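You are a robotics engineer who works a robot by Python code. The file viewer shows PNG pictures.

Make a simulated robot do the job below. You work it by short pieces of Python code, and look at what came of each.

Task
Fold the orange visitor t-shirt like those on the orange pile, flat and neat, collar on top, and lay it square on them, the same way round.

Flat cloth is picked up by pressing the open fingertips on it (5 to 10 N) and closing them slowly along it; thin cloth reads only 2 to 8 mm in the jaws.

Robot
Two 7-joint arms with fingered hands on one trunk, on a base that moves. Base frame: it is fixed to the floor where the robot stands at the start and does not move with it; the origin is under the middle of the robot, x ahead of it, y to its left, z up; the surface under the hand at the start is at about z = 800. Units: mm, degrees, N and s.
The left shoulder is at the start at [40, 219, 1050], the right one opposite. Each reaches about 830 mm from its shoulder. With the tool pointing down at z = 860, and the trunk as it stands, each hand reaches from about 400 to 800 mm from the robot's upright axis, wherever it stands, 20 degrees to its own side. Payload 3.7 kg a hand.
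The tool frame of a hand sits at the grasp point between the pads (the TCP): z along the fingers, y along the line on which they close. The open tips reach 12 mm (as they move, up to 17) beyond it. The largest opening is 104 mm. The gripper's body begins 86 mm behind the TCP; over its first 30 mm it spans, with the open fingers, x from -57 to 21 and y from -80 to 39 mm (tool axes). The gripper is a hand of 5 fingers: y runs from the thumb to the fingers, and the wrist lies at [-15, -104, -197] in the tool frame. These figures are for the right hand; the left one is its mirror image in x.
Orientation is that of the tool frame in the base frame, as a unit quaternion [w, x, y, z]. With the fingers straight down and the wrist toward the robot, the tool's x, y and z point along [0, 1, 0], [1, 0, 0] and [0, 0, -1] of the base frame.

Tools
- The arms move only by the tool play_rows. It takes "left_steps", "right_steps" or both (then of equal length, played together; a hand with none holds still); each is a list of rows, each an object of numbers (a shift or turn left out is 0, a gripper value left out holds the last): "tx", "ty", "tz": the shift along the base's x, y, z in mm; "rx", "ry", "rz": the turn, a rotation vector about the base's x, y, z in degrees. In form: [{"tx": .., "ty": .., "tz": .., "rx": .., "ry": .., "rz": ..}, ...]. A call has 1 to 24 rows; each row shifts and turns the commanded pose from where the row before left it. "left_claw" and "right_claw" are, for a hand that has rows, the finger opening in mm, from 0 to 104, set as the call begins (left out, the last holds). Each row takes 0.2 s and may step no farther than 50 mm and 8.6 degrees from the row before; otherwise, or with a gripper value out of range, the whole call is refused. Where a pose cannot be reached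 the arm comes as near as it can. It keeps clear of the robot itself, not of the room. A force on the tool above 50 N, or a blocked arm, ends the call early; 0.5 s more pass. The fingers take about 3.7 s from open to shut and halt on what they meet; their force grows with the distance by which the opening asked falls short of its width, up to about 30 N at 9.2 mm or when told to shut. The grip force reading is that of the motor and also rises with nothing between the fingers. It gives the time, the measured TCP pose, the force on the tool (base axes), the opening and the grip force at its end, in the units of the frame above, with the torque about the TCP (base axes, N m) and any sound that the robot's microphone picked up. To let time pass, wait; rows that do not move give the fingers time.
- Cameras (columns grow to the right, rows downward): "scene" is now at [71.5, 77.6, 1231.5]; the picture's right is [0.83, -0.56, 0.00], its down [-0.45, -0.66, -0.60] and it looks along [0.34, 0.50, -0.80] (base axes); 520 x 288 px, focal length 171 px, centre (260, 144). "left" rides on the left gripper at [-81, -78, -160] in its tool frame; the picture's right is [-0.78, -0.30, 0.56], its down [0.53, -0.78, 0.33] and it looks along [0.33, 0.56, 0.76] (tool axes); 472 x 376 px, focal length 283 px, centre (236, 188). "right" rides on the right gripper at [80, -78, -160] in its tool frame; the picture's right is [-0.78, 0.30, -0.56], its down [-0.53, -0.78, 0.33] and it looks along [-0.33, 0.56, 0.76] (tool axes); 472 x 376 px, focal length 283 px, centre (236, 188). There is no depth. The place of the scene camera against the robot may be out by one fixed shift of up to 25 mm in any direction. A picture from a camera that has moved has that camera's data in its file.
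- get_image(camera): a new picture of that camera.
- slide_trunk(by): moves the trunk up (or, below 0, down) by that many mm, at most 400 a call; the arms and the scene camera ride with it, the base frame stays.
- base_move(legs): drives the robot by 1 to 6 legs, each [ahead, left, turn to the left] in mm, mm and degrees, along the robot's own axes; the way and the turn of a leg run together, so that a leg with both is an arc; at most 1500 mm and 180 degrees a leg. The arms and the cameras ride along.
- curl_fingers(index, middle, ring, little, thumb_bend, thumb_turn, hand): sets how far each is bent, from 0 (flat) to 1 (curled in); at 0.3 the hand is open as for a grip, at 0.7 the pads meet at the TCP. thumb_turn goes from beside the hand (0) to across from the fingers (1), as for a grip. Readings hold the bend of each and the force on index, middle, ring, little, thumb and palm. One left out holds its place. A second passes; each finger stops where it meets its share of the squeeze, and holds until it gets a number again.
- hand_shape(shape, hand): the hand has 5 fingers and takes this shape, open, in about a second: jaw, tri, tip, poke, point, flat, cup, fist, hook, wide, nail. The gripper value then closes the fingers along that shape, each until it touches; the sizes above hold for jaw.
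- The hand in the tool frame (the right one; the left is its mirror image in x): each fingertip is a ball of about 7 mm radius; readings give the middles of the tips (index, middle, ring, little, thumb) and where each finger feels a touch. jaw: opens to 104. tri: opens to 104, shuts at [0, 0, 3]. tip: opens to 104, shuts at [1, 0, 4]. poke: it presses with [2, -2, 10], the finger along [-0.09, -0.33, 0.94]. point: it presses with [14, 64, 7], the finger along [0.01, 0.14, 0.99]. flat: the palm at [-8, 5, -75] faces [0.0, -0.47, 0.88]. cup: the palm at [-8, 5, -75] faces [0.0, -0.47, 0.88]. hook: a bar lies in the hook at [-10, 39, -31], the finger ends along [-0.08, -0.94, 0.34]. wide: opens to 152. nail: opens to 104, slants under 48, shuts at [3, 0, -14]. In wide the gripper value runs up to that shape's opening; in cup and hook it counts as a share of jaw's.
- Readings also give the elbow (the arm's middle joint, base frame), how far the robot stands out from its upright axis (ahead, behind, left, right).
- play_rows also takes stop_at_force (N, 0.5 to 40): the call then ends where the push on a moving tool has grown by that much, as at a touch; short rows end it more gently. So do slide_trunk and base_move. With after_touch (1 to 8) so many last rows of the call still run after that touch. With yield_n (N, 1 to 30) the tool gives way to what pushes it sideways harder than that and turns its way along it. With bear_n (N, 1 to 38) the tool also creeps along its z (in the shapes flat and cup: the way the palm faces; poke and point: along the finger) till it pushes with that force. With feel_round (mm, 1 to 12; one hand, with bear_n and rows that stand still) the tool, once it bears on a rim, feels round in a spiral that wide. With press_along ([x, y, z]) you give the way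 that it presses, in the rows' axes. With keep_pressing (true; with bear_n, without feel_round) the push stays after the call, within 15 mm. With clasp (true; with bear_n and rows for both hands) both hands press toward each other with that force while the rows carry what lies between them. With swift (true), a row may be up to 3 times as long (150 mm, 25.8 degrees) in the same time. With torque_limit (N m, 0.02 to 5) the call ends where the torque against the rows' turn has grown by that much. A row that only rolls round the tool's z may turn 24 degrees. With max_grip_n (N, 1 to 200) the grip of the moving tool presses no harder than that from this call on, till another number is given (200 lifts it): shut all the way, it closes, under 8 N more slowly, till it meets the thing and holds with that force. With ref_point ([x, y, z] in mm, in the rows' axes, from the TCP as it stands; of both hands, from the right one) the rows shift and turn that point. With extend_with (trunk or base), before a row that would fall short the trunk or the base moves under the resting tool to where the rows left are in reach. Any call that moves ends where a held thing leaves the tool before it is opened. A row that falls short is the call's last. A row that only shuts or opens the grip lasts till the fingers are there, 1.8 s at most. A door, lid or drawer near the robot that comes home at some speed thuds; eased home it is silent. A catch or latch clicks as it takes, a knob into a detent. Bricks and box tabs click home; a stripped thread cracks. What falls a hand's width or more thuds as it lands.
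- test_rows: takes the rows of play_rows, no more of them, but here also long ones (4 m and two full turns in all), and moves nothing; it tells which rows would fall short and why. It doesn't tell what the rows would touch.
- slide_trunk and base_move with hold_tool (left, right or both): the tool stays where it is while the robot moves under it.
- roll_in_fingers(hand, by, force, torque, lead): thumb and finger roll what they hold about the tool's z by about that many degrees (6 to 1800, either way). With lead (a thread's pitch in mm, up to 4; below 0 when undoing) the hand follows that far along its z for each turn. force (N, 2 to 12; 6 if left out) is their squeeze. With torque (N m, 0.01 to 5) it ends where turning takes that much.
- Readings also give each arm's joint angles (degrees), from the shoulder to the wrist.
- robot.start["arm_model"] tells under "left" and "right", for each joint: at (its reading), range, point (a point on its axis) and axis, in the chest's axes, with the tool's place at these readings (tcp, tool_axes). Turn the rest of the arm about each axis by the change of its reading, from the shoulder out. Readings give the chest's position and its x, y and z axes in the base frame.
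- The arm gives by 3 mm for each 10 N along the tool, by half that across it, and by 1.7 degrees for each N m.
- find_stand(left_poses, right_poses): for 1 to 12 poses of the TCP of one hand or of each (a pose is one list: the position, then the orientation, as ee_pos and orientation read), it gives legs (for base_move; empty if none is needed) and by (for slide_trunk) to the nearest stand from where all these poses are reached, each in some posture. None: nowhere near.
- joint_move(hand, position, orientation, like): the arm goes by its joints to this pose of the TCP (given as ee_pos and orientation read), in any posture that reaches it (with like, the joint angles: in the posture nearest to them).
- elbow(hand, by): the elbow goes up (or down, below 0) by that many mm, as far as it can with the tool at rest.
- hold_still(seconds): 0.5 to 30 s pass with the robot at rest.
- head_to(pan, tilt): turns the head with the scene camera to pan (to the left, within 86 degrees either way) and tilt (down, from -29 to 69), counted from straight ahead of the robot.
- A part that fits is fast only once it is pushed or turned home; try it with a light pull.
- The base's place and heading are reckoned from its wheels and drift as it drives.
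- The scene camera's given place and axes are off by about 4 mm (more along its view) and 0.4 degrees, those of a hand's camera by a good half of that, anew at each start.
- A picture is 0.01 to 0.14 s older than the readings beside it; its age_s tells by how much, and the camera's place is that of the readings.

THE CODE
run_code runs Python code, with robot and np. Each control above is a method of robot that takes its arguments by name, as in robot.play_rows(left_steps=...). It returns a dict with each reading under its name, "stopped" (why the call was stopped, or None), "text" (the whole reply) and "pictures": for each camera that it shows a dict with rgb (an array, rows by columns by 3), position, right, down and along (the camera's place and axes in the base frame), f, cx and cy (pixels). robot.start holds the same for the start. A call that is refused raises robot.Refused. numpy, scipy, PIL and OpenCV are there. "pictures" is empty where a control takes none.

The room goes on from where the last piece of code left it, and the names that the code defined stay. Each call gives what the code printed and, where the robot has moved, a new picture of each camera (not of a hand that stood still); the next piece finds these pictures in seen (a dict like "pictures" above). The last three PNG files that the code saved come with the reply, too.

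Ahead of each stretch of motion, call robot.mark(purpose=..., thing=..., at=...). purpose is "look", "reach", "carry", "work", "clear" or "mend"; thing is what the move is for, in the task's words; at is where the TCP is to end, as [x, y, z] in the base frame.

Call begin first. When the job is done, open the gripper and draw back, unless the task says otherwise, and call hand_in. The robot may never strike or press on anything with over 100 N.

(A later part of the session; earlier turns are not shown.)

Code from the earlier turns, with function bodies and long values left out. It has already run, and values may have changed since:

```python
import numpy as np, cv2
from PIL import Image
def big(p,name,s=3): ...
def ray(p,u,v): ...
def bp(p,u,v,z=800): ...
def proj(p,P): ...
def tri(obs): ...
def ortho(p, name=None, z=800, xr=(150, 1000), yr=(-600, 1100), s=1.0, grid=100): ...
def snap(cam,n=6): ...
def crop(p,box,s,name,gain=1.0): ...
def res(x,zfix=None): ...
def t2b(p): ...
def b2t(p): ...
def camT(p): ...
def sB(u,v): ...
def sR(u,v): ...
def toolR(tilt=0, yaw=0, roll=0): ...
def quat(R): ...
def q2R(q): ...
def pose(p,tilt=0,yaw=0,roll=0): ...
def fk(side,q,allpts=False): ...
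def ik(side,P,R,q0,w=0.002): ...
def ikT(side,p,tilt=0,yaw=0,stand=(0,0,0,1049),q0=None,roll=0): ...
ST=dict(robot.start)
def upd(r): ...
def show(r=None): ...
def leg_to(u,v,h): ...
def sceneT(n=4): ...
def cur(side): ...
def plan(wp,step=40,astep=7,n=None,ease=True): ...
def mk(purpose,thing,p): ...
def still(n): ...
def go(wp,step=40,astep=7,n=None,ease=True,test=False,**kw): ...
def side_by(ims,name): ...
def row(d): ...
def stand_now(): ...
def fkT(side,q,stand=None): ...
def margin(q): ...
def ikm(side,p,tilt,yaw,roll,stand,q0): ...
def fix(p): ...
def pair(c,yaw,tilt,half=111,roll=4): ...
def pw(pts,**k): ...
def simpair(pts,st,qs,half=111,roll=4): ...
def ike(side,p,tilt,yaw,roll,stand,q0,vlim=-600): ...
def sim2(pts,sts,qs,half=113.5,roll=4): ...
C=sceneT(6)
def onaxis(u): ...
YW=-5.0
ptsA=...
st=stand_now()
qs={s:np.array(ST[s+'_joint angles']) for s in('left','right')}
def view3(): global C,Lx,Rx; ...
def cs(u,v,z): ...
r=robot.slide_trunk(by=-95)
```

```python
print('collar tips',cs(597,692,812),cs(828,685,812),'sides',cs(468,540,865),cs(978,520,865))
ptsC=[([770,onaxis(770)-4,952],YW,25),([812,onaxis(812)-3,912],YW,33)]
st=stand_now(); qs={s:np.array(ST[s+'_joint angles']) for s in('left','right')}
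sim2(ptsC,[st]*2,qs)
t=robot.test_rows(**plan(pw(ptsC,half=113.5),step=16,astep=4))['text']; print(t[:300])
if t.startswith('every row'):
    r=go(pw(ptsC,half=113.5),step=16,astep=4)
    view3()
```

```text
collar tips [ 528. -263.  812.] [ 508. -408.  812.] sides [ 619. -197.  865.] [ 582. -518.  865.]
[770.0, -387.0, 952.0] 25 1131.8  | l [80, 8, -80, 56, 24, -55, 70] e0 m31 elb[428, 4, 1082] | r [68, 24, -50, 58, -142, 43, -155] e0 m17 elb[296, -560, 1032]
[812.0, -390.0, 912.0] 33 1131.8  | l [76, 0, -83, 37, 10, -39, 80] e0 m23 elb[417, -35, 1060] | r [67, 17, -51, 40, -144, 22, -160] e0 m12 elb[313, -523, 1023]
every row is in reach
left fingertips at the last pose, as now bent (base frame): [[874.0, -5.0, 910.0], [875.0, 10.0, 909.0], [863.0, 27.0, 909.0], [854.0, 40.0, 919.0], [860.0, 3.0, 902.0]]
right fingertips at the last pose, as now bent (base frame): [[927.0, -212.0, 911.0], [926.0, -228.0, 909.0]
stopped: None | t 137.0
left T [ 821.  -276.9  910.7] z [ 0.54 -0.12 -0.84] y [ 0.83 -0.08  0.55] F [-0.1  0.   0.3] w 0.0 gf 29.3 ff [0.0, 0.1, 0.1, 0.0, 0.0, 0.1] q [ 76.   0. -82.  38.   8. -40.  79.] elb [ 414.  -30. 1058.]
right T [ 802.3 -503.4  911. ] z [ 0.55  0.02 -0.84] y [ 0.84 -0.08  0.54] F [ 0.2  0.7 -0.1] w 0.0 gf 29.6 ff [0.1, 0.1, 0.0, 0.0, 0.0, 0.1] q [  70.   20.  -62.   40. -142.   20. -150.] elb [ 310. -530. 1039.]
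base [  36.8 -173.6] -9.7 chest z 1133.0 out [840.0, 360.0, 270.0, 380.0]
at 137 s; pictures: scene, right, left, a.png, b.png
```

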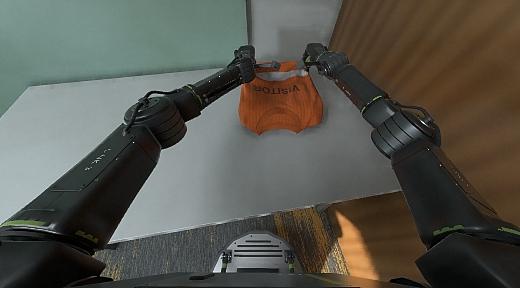

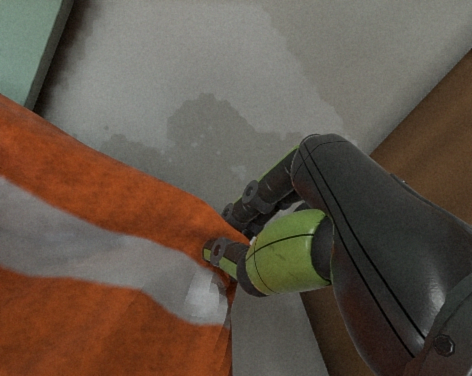

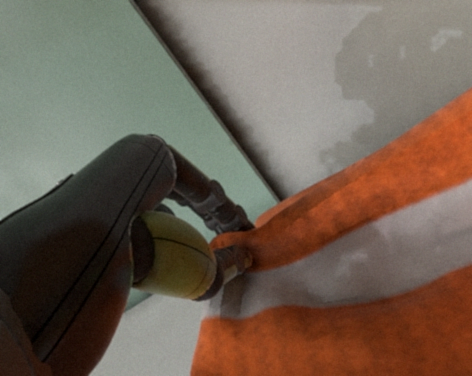

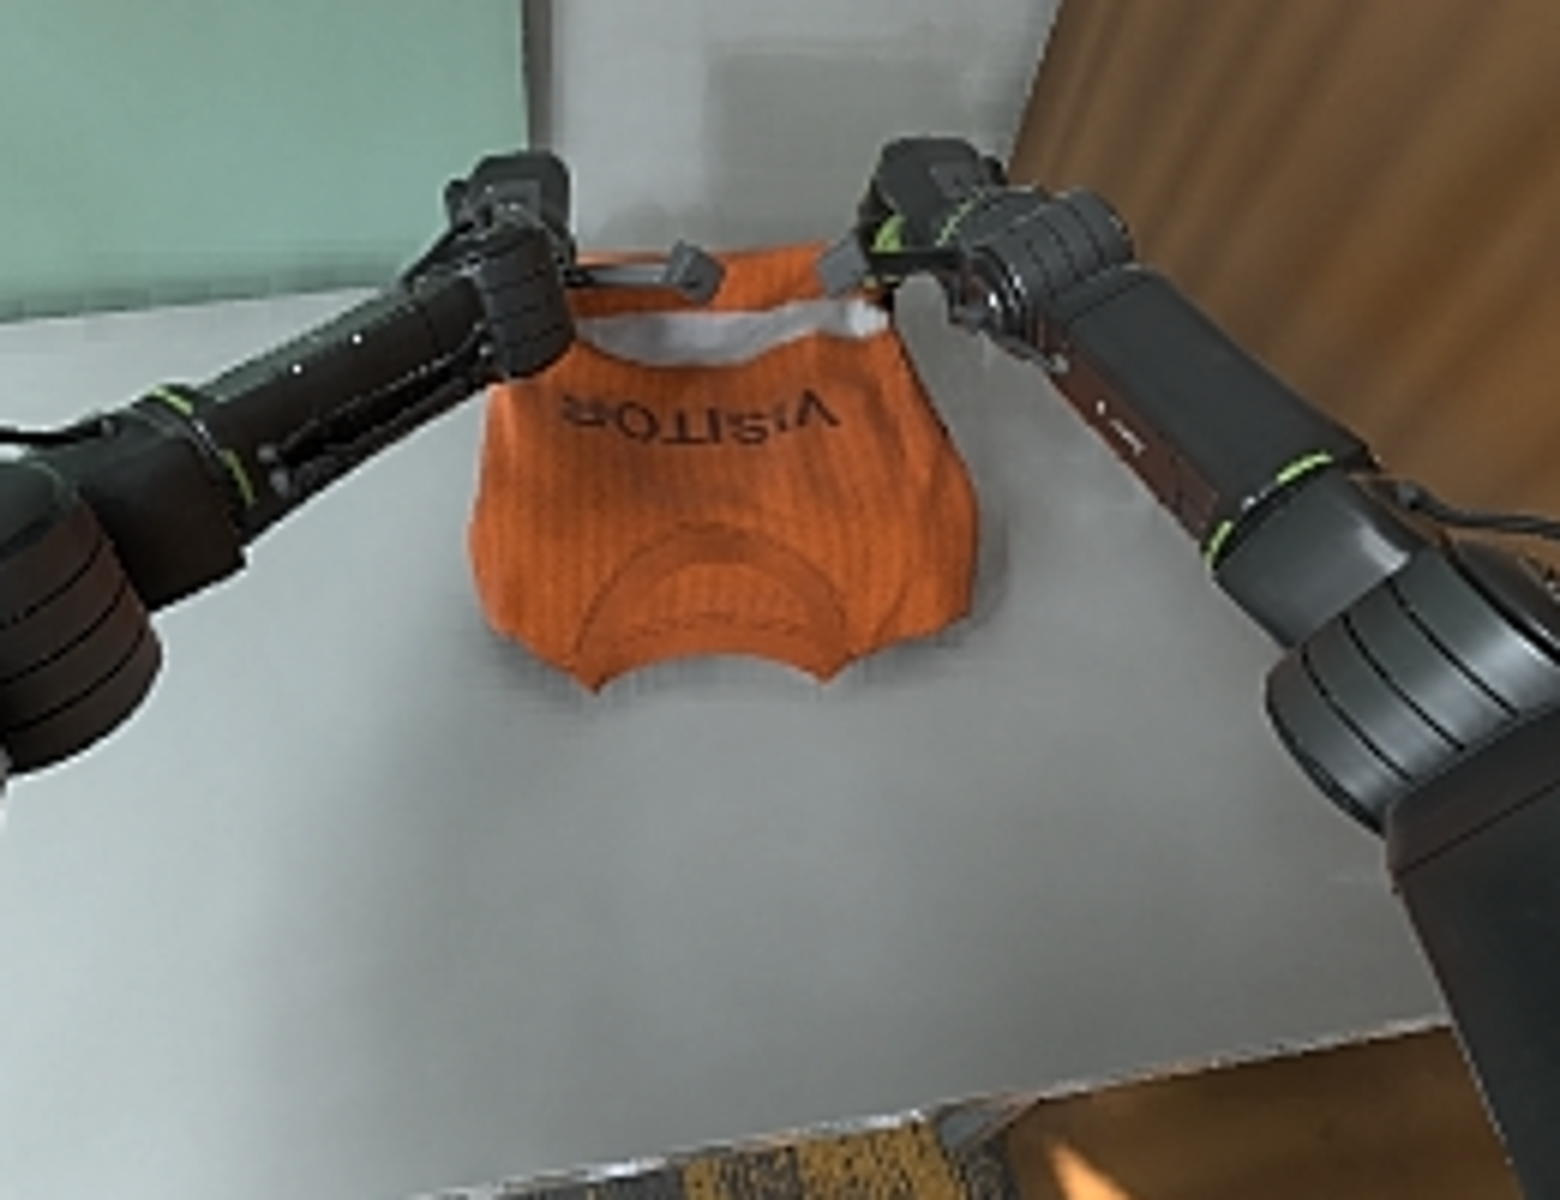

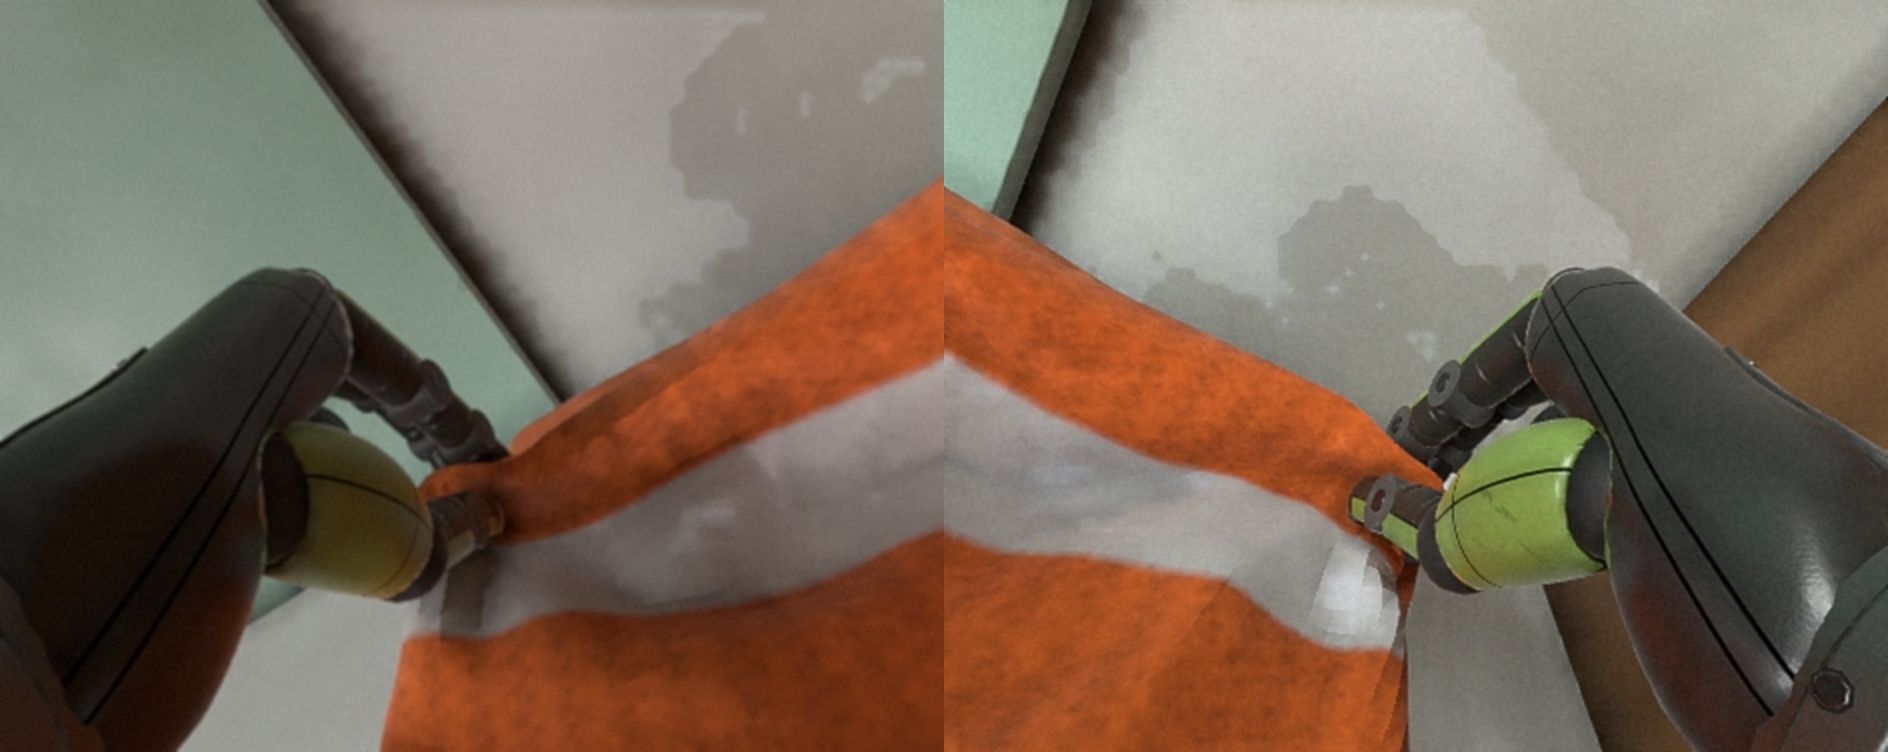

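```python
r=robot.base_move(legs=[[72,3,0]]); show(r)
view3()
ortho(C,'c.png',z=865,xr=(450,1000),yr=(-650,-100),s=2,grid=50)
```

```text
stopped: None | t 139.0
left T [ 892.6 -288.3  910.8] z [ 0.54 -0.12 -0.84] y [ 0.83 -0.08  0.55] F [-0.2  0.1  0.4] w 0.0 gf 29.9 ff [0.1, 0.0, 0.1, 0.0, 0.0, 0.0] q [ 76.   0. -82.  38.   8. -40.  79.] elb [ 485.  -41. 1058.]
right T [ 873.1 -515.1  911.8] z [ 0.55  0.02 -0.84] y [ 0.84 -0.08  0.54] F [0.7 0.5 0.2] w 0.0 gf 30.0 ff [0.0, 0.1, 0.0, 0.0, 0.0, 0.0] q [  70.   20.  -62.   41. -142.   20. -150.] elb [ 380. -542. 1039.]
base [ 105.1 -182.2] -9.7 chest z 1133.0 out [840.0, 360.0, 270.0, 380.0]
at 139 s; pictures: scene, right, left, a.png, b.png, c.png
```

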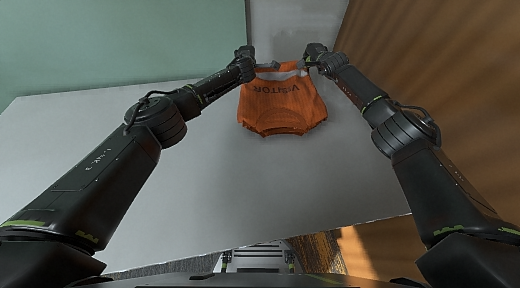

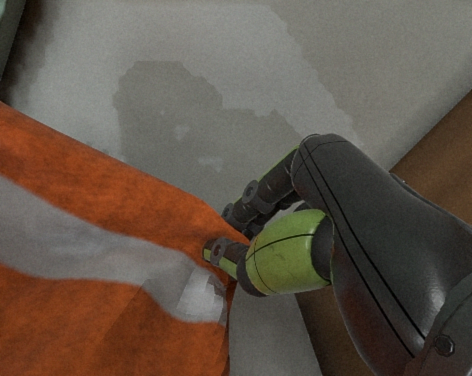

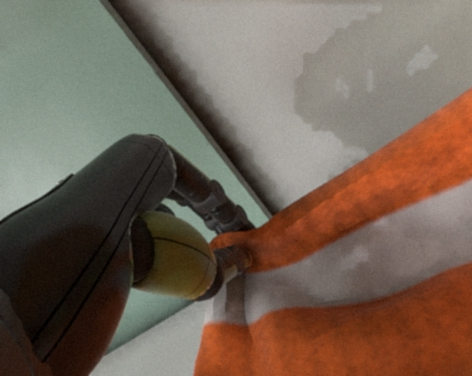

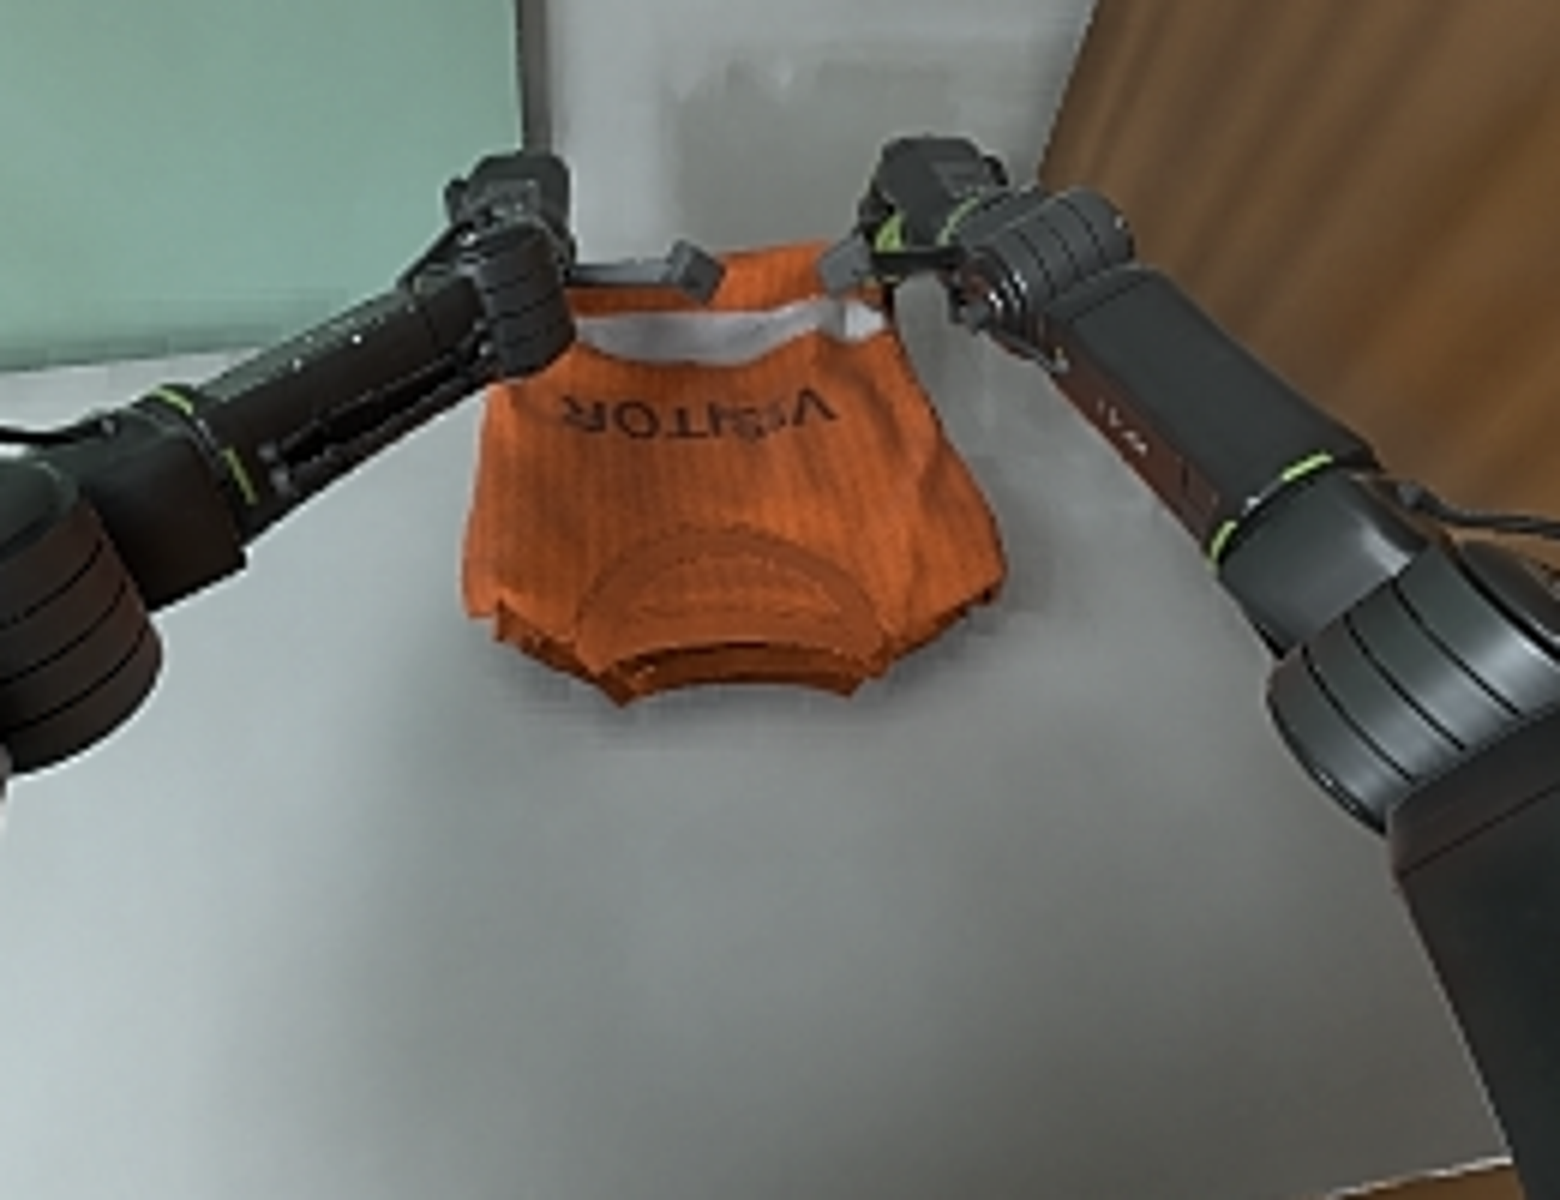

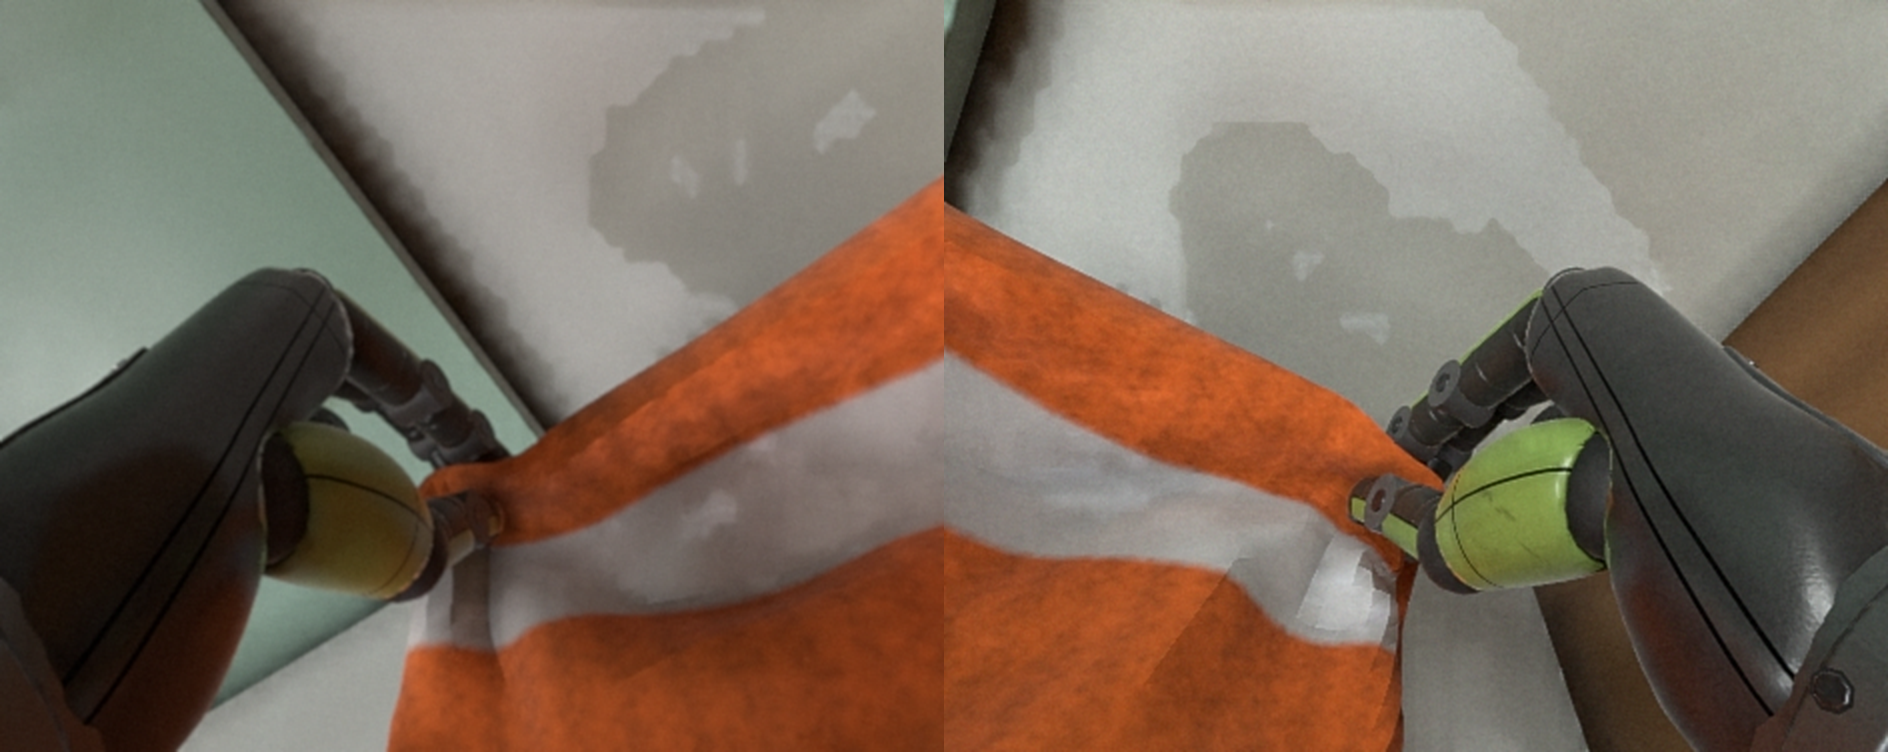

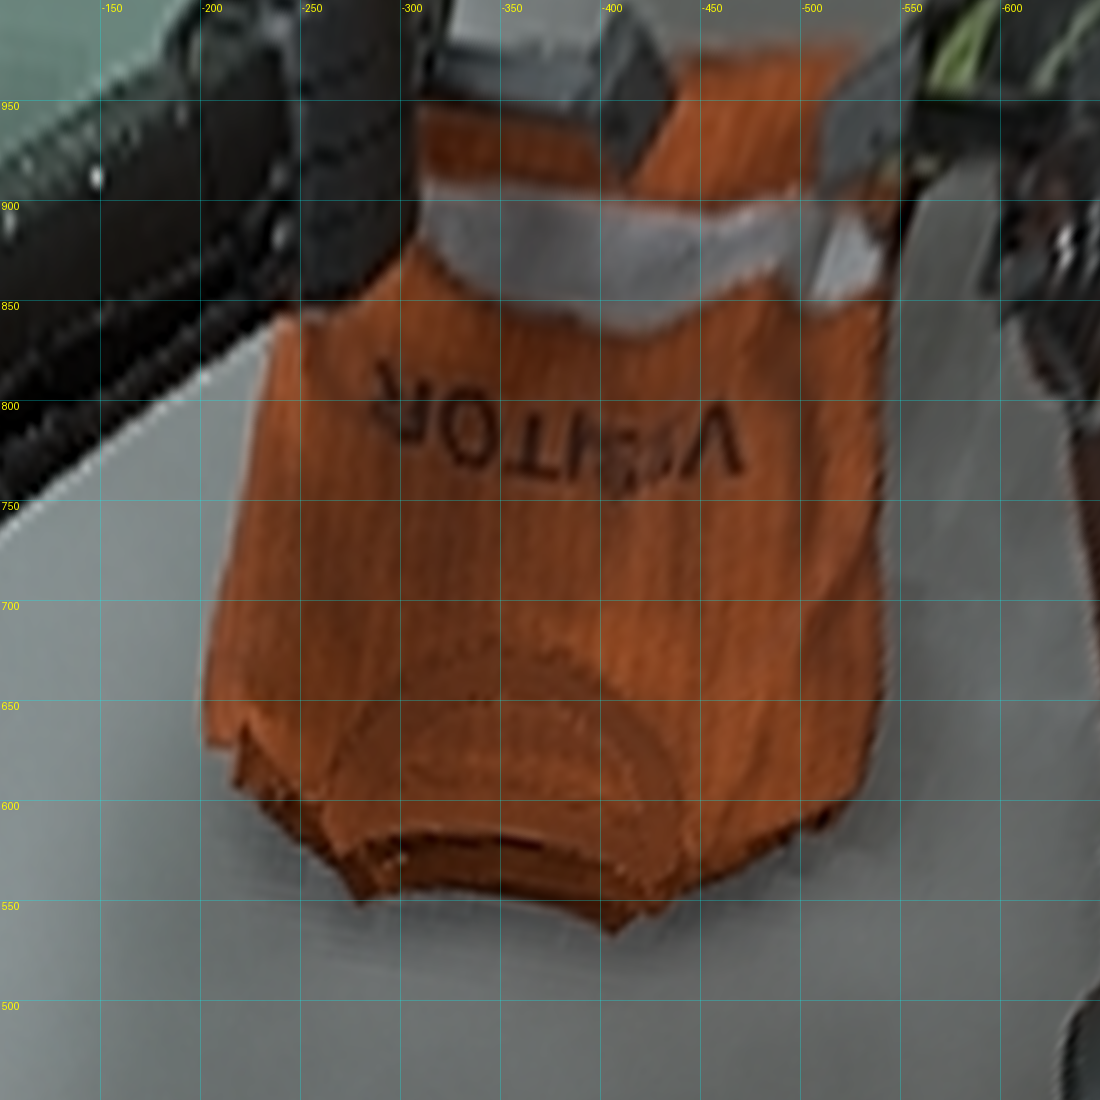

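```python
C=sceneT(16); crop(C,(228,55,338,145),14,'a.png',1.7)
print(C['position'].round())
for z in (855,875,895): print(z,{n:cs(u,v,z)[:2].tolist() for n,(u,v) in dict(L=(462,590),R=(1005,570),Lmid=(487,400),Rmid=(925,390),tipL=(597,672),tipR=(885,668)).items()})
```

```text
[ 220. -211. 1327.]
855 {'L': [660.0, -200.0], 'R': [618.0, -537.0], 'Lmid': [838.0, -236.0], 'Rmid': [795.0, -549.0], 'tipL': [582.0, -272.0], 'tipR': [556.0, -438.0]}
875 {'L': [641.0, -201.0], 'R': [601.0, -523.0], 'Lmid': [812.0, -235.0], 'Rmid': [771.0, -534.0], 'tipL': [567.0, -269.0], 'tipR': [542.0, -428.0]}
895 {'L': [622.0, -201.0], 'R': [584.0, -509.0], 'Lmid': [786.0, -234.0], 'Rmid': [746.0, -520.0], 'tipL': [551.0, -267.0], 'tipR': [528.0, -419.0]}
at 139 s; pictures: a.png
```

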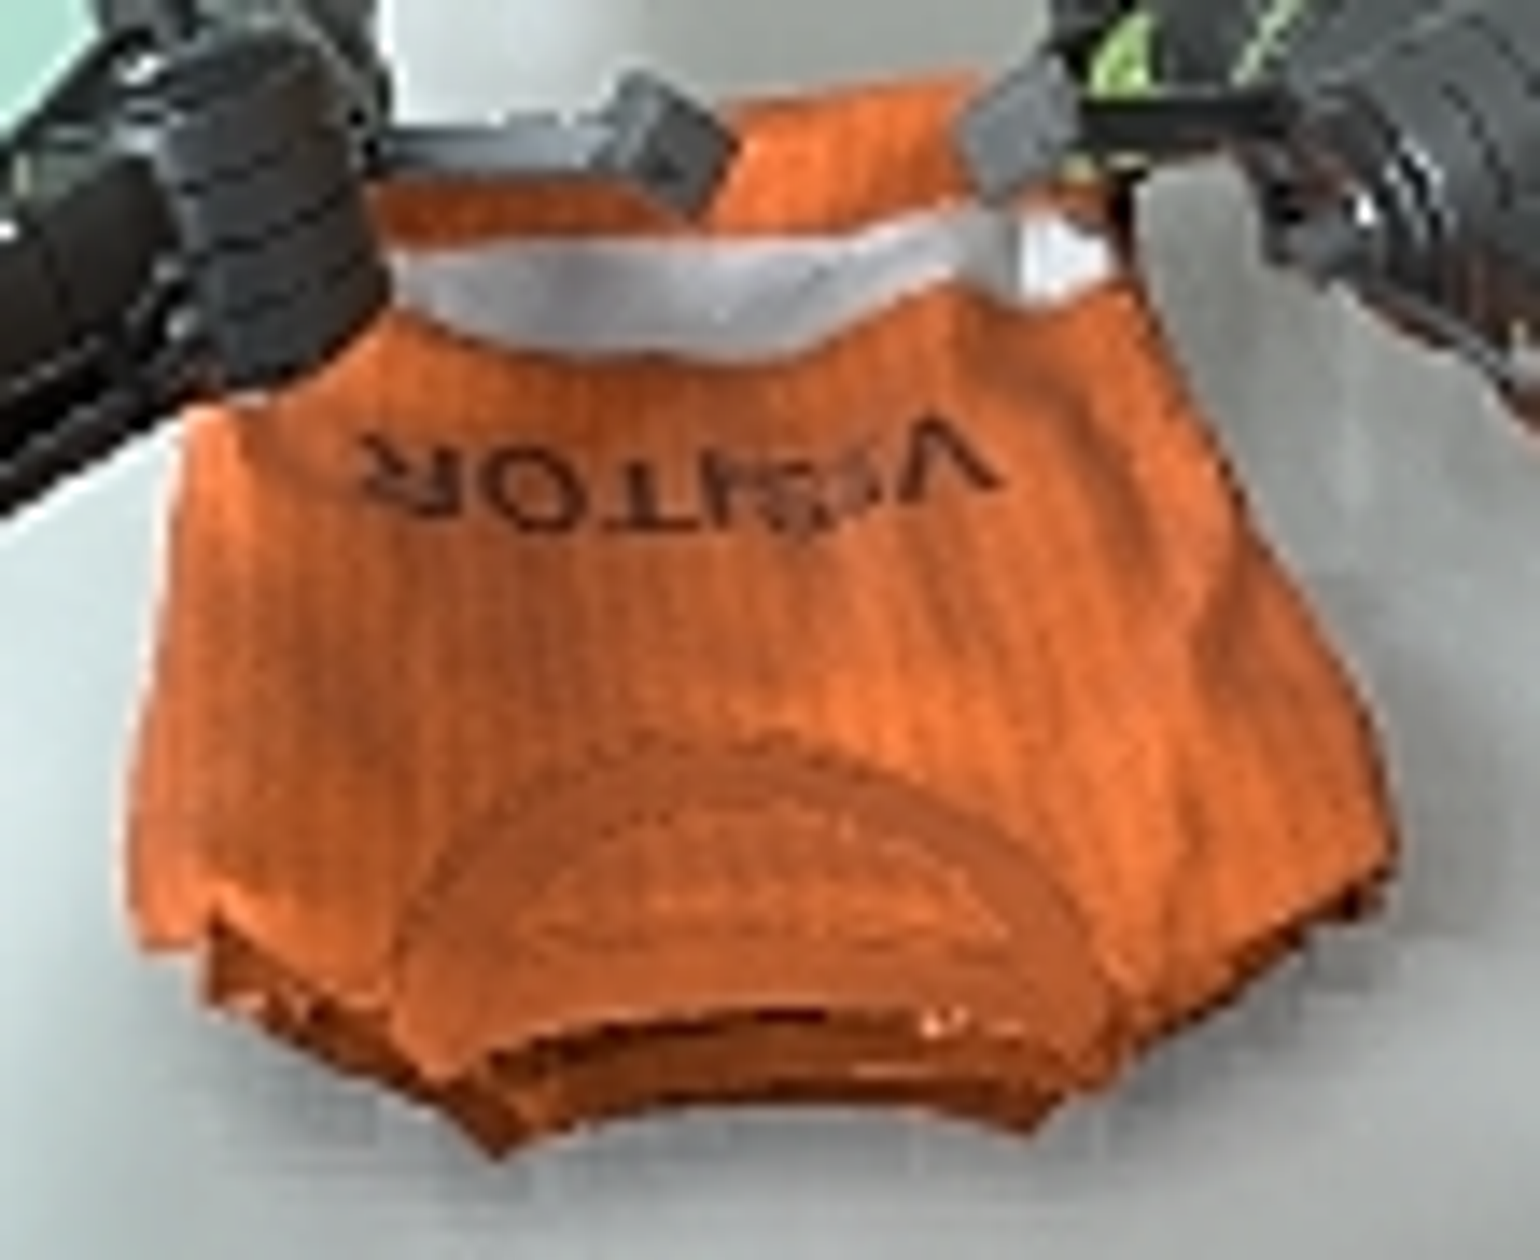

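```python
r=robot.base_move(legs=[[14,0,0]]); upd(r)
ptsD=[([904,-403,888],YW,35)]
t=robot.test_rows(**plan(pw(ptsD,half=113),step=8,astep=4))['text']; print(t[:100])
if t.startswith('every row'):
    r=go(pw(ptsD,half=113),step=8,astep=4)
view3()
ortho(C,'c.png',z=872,xr=(450,1000),yr=(-650,-100),s=2,grid=50)
```

```text
every row is in reach
left fingertips at the last pose, as now bent (base frame): [[966.0, 12.0, 887
stopped: None | t 142.8
left T [ 913.5 -290.1  888.2] z [ 0.56 -0.12 -0.82] y [ 0.82 -0.07  0.57] F [-0.4  0.   0.6] w 0.0 gf 29.8 ff [0.0, 0.0, 0.0, 0.1, 0.0, 0.1] q [ 74.  -3. -82.  29.   2. -34.  85.] elb [ 491.  -64. 1048.]
right T [ 893.3 -514.9  888.4] z [ 0.58  0.02 -0.82] y [ 0.82 -0.07  0.57] F [0.6 0.6 0.8] w 0.0 gf 30.1 ff [0.0, 0.0, 0.0, 0.0, 0.0, 0.0] q [  69.   16.  -63.   33. -143.   13. -151.] elb [ 400. -526. 1031.]
base [ 121.4 -183.5] -10.0 chest z 1132.9 out [840.0, 360.0, 280.0, 360.0]
at 143 s; pictures: scene, right, left, a.png, b.png, c.png
```

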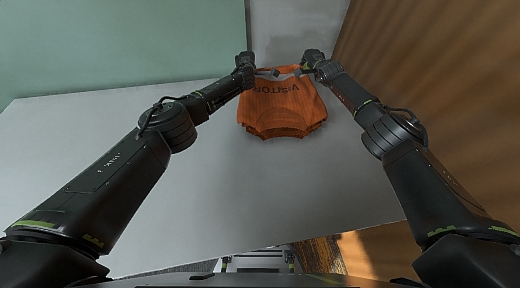

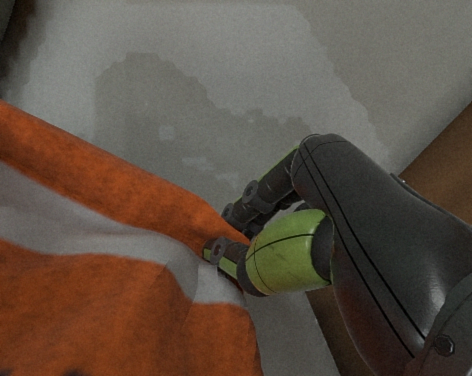

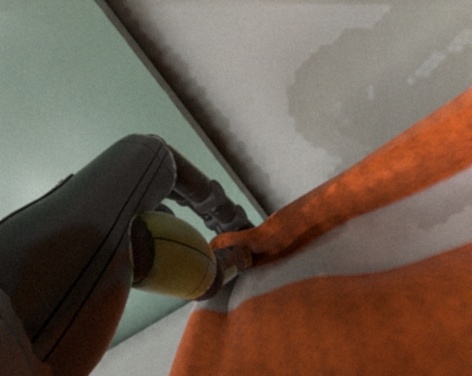

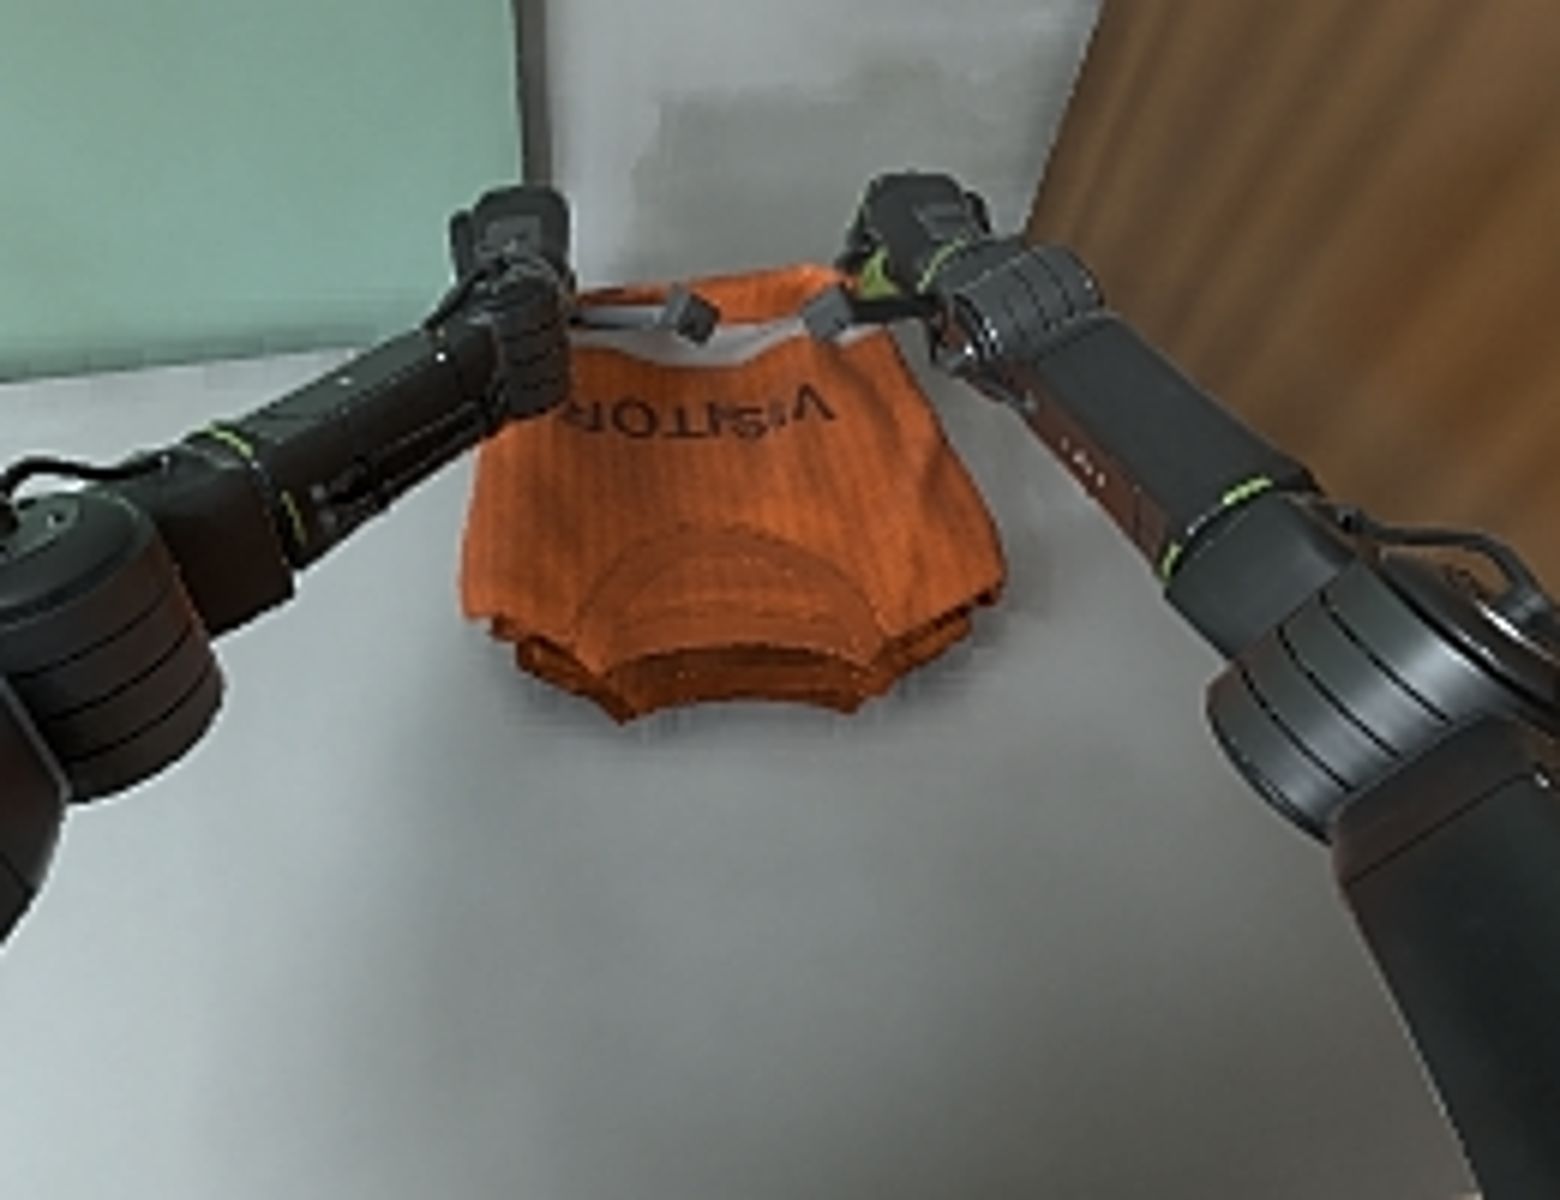

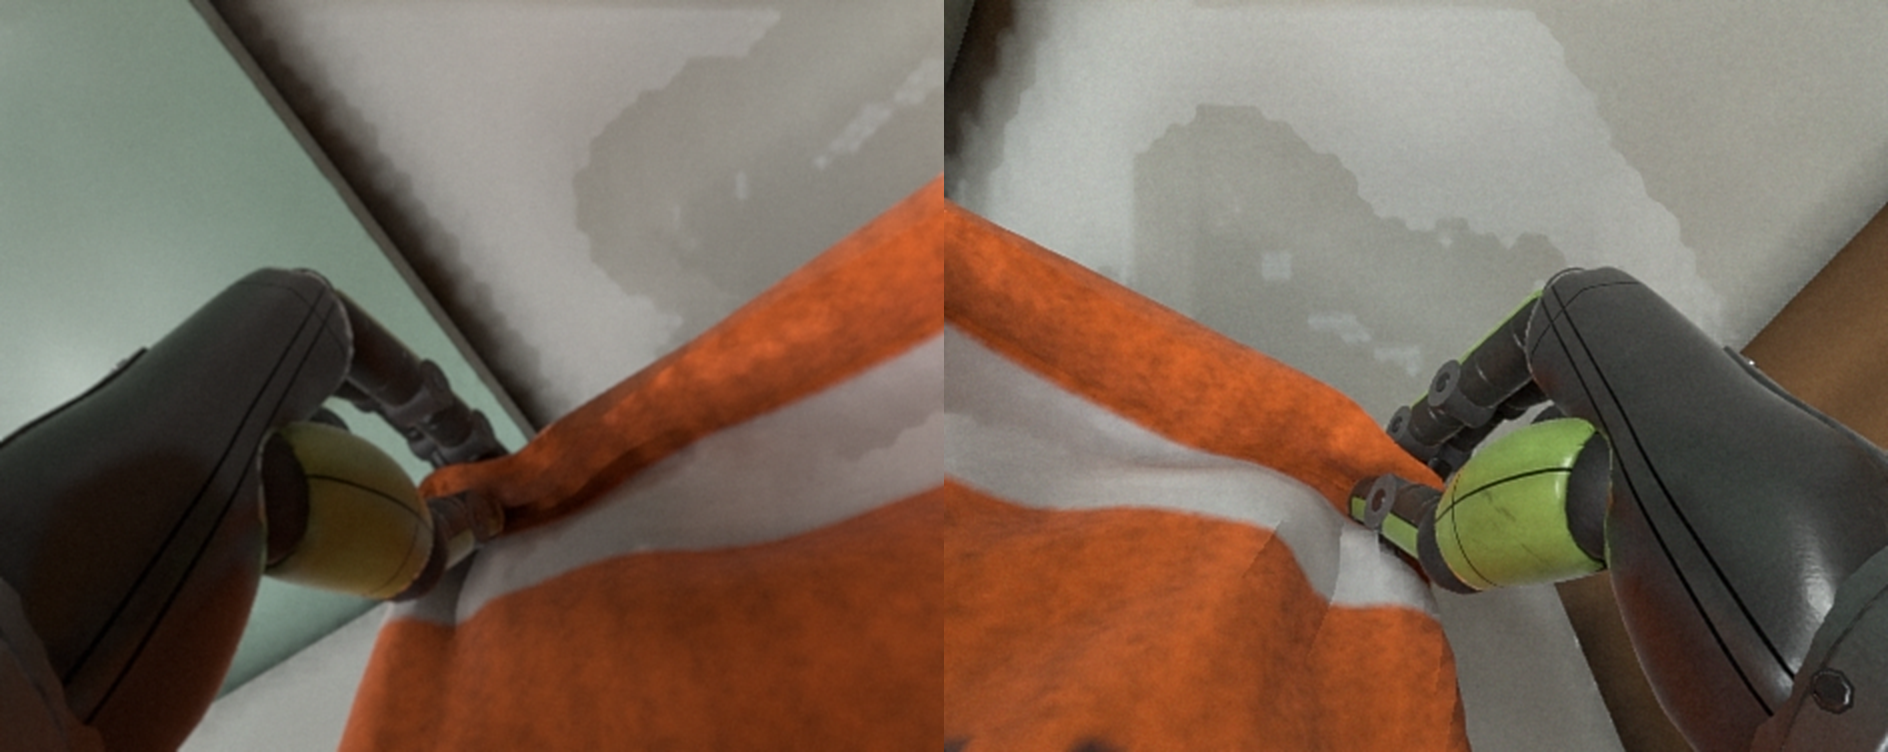

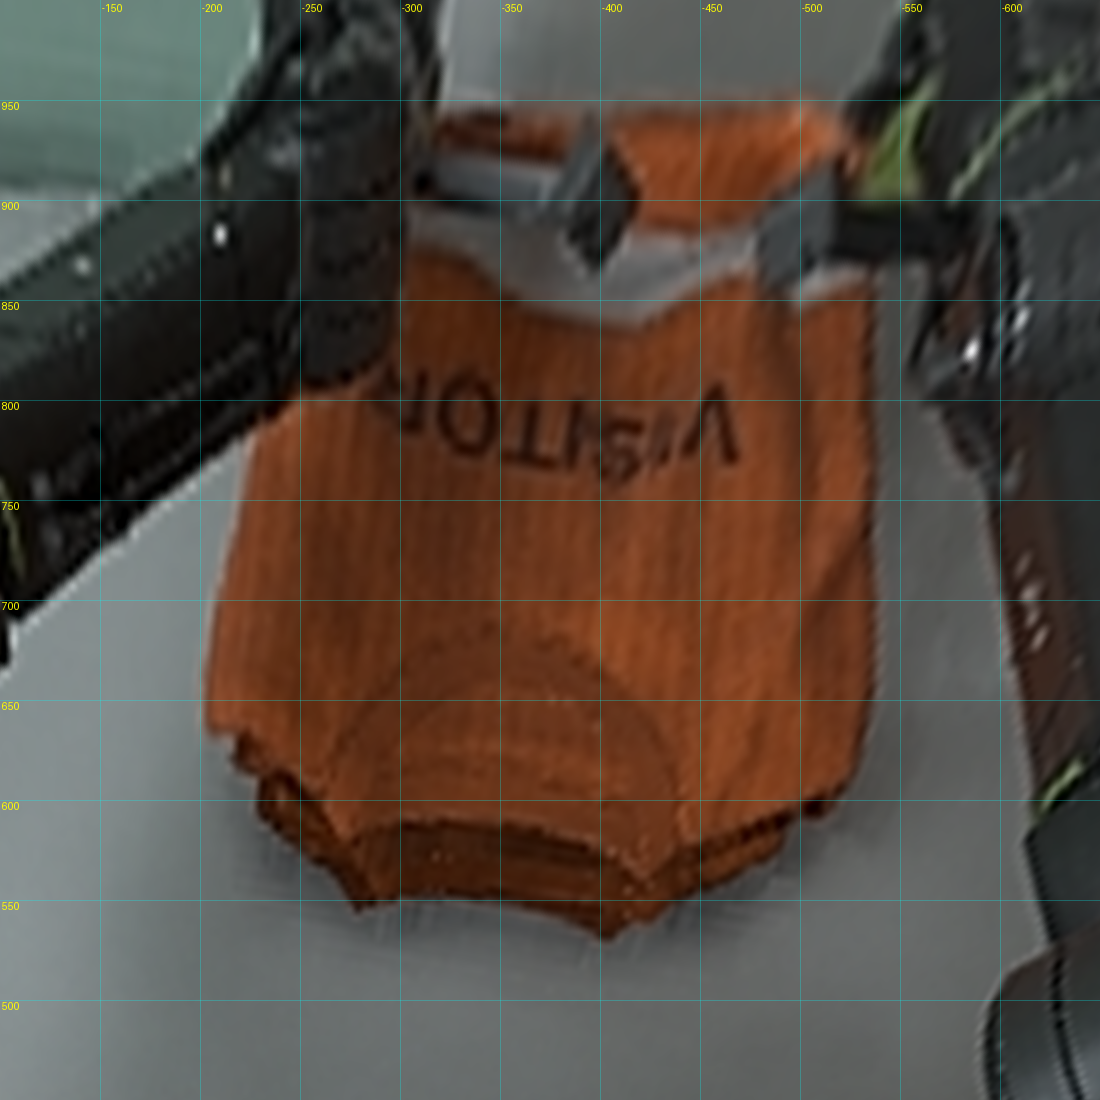

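```python
mk("clear","folded t-shirt on the orange pile",[880,-525,960])
r=go(pw([([904,-403,894],YW,35)],half=112),n=6,ease=False,left_claw=36,right_claw=36)
ptsE=[([912,-404,915],YW,35),([905,-403,955],YW,33)]
t=robot.test_rows(**plan(pw(ptsE,half=116),step=14,astep=4))['text']; print(t[:100])
if t.startswith('every row'):
    r=go(pw(ptsE,half=116),step=14,astep=4,left_claw=50,right_claw=50)
view3()
```

```text
stopped: None | t 144.5
left T [ 914.3 -291.4  894.2] z [ 0.56 -0.12 -0.82] y [ 0.82 -0.08  0.57] F [0.  0.  0.3] w 36.3 gf 0.0 ff [0.1, 0.0, 0.1, 0.1, 0.0, 0.1] q [ 74.  -3. -82.  30.   3. -34.  83.] elb [ 492.  -62. 1050.]
right T [ 894.1 -514.9  893.4] z [ 0.58  0.02 -0.82] y [ 0.82 -0.06  0.57] F [1.7 0.9 1.2] w 37.6 gf 0.0 ff [0.1, 0.1, 0.1, 0.0, 0.0, 0.0] q [  70.   17.  -64.   34. -140.   13. -152.] elb [ 400. -528. 1035.]
base [ 121.4 -183.4] -10.0 chest z 1132.9 out [860.0, 360.0, 280.0, 360.0]
every row is in reach
left fingertips at the last pose, as now bent (base frame): [[982.0, 19.0, 966
stopped: None | t 146.1
left T [ 914.3 -287.   955.1] z [ 0.54 -0.12 -0.83] y [ 0.83 -0.08  0.55] F [0.2 0.2 0.3] w 49.8 gf 0.0 ff [0.0, 0.0, 0.1, 0.0, 0.1, 0.1] q [ 79.   1. -78.  39.  12. -41.  73.] elb [ 504.  -40. 1077.]
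right T [ 894.7 -518.4  956. ] z [ 0.55  0.02 -0.83] y [ 0.83 -0.08  0.55] F [1.  0.7 0.1] w 50.5 gf 0.0 ff [0.0, 0.1, 0.0, 0.1, 0.0, 0.0] q [  77.   20.  -71.   39. -134.   21. -150.] elb [ 402. -547. 1074.]
base [ 121.4 -183.5] -10.0 chest z 1134.0 out [860.0, 360.0, 280.0, 380.0]
at 146 s; pictures: scene, right, left, a.png, b.png
```

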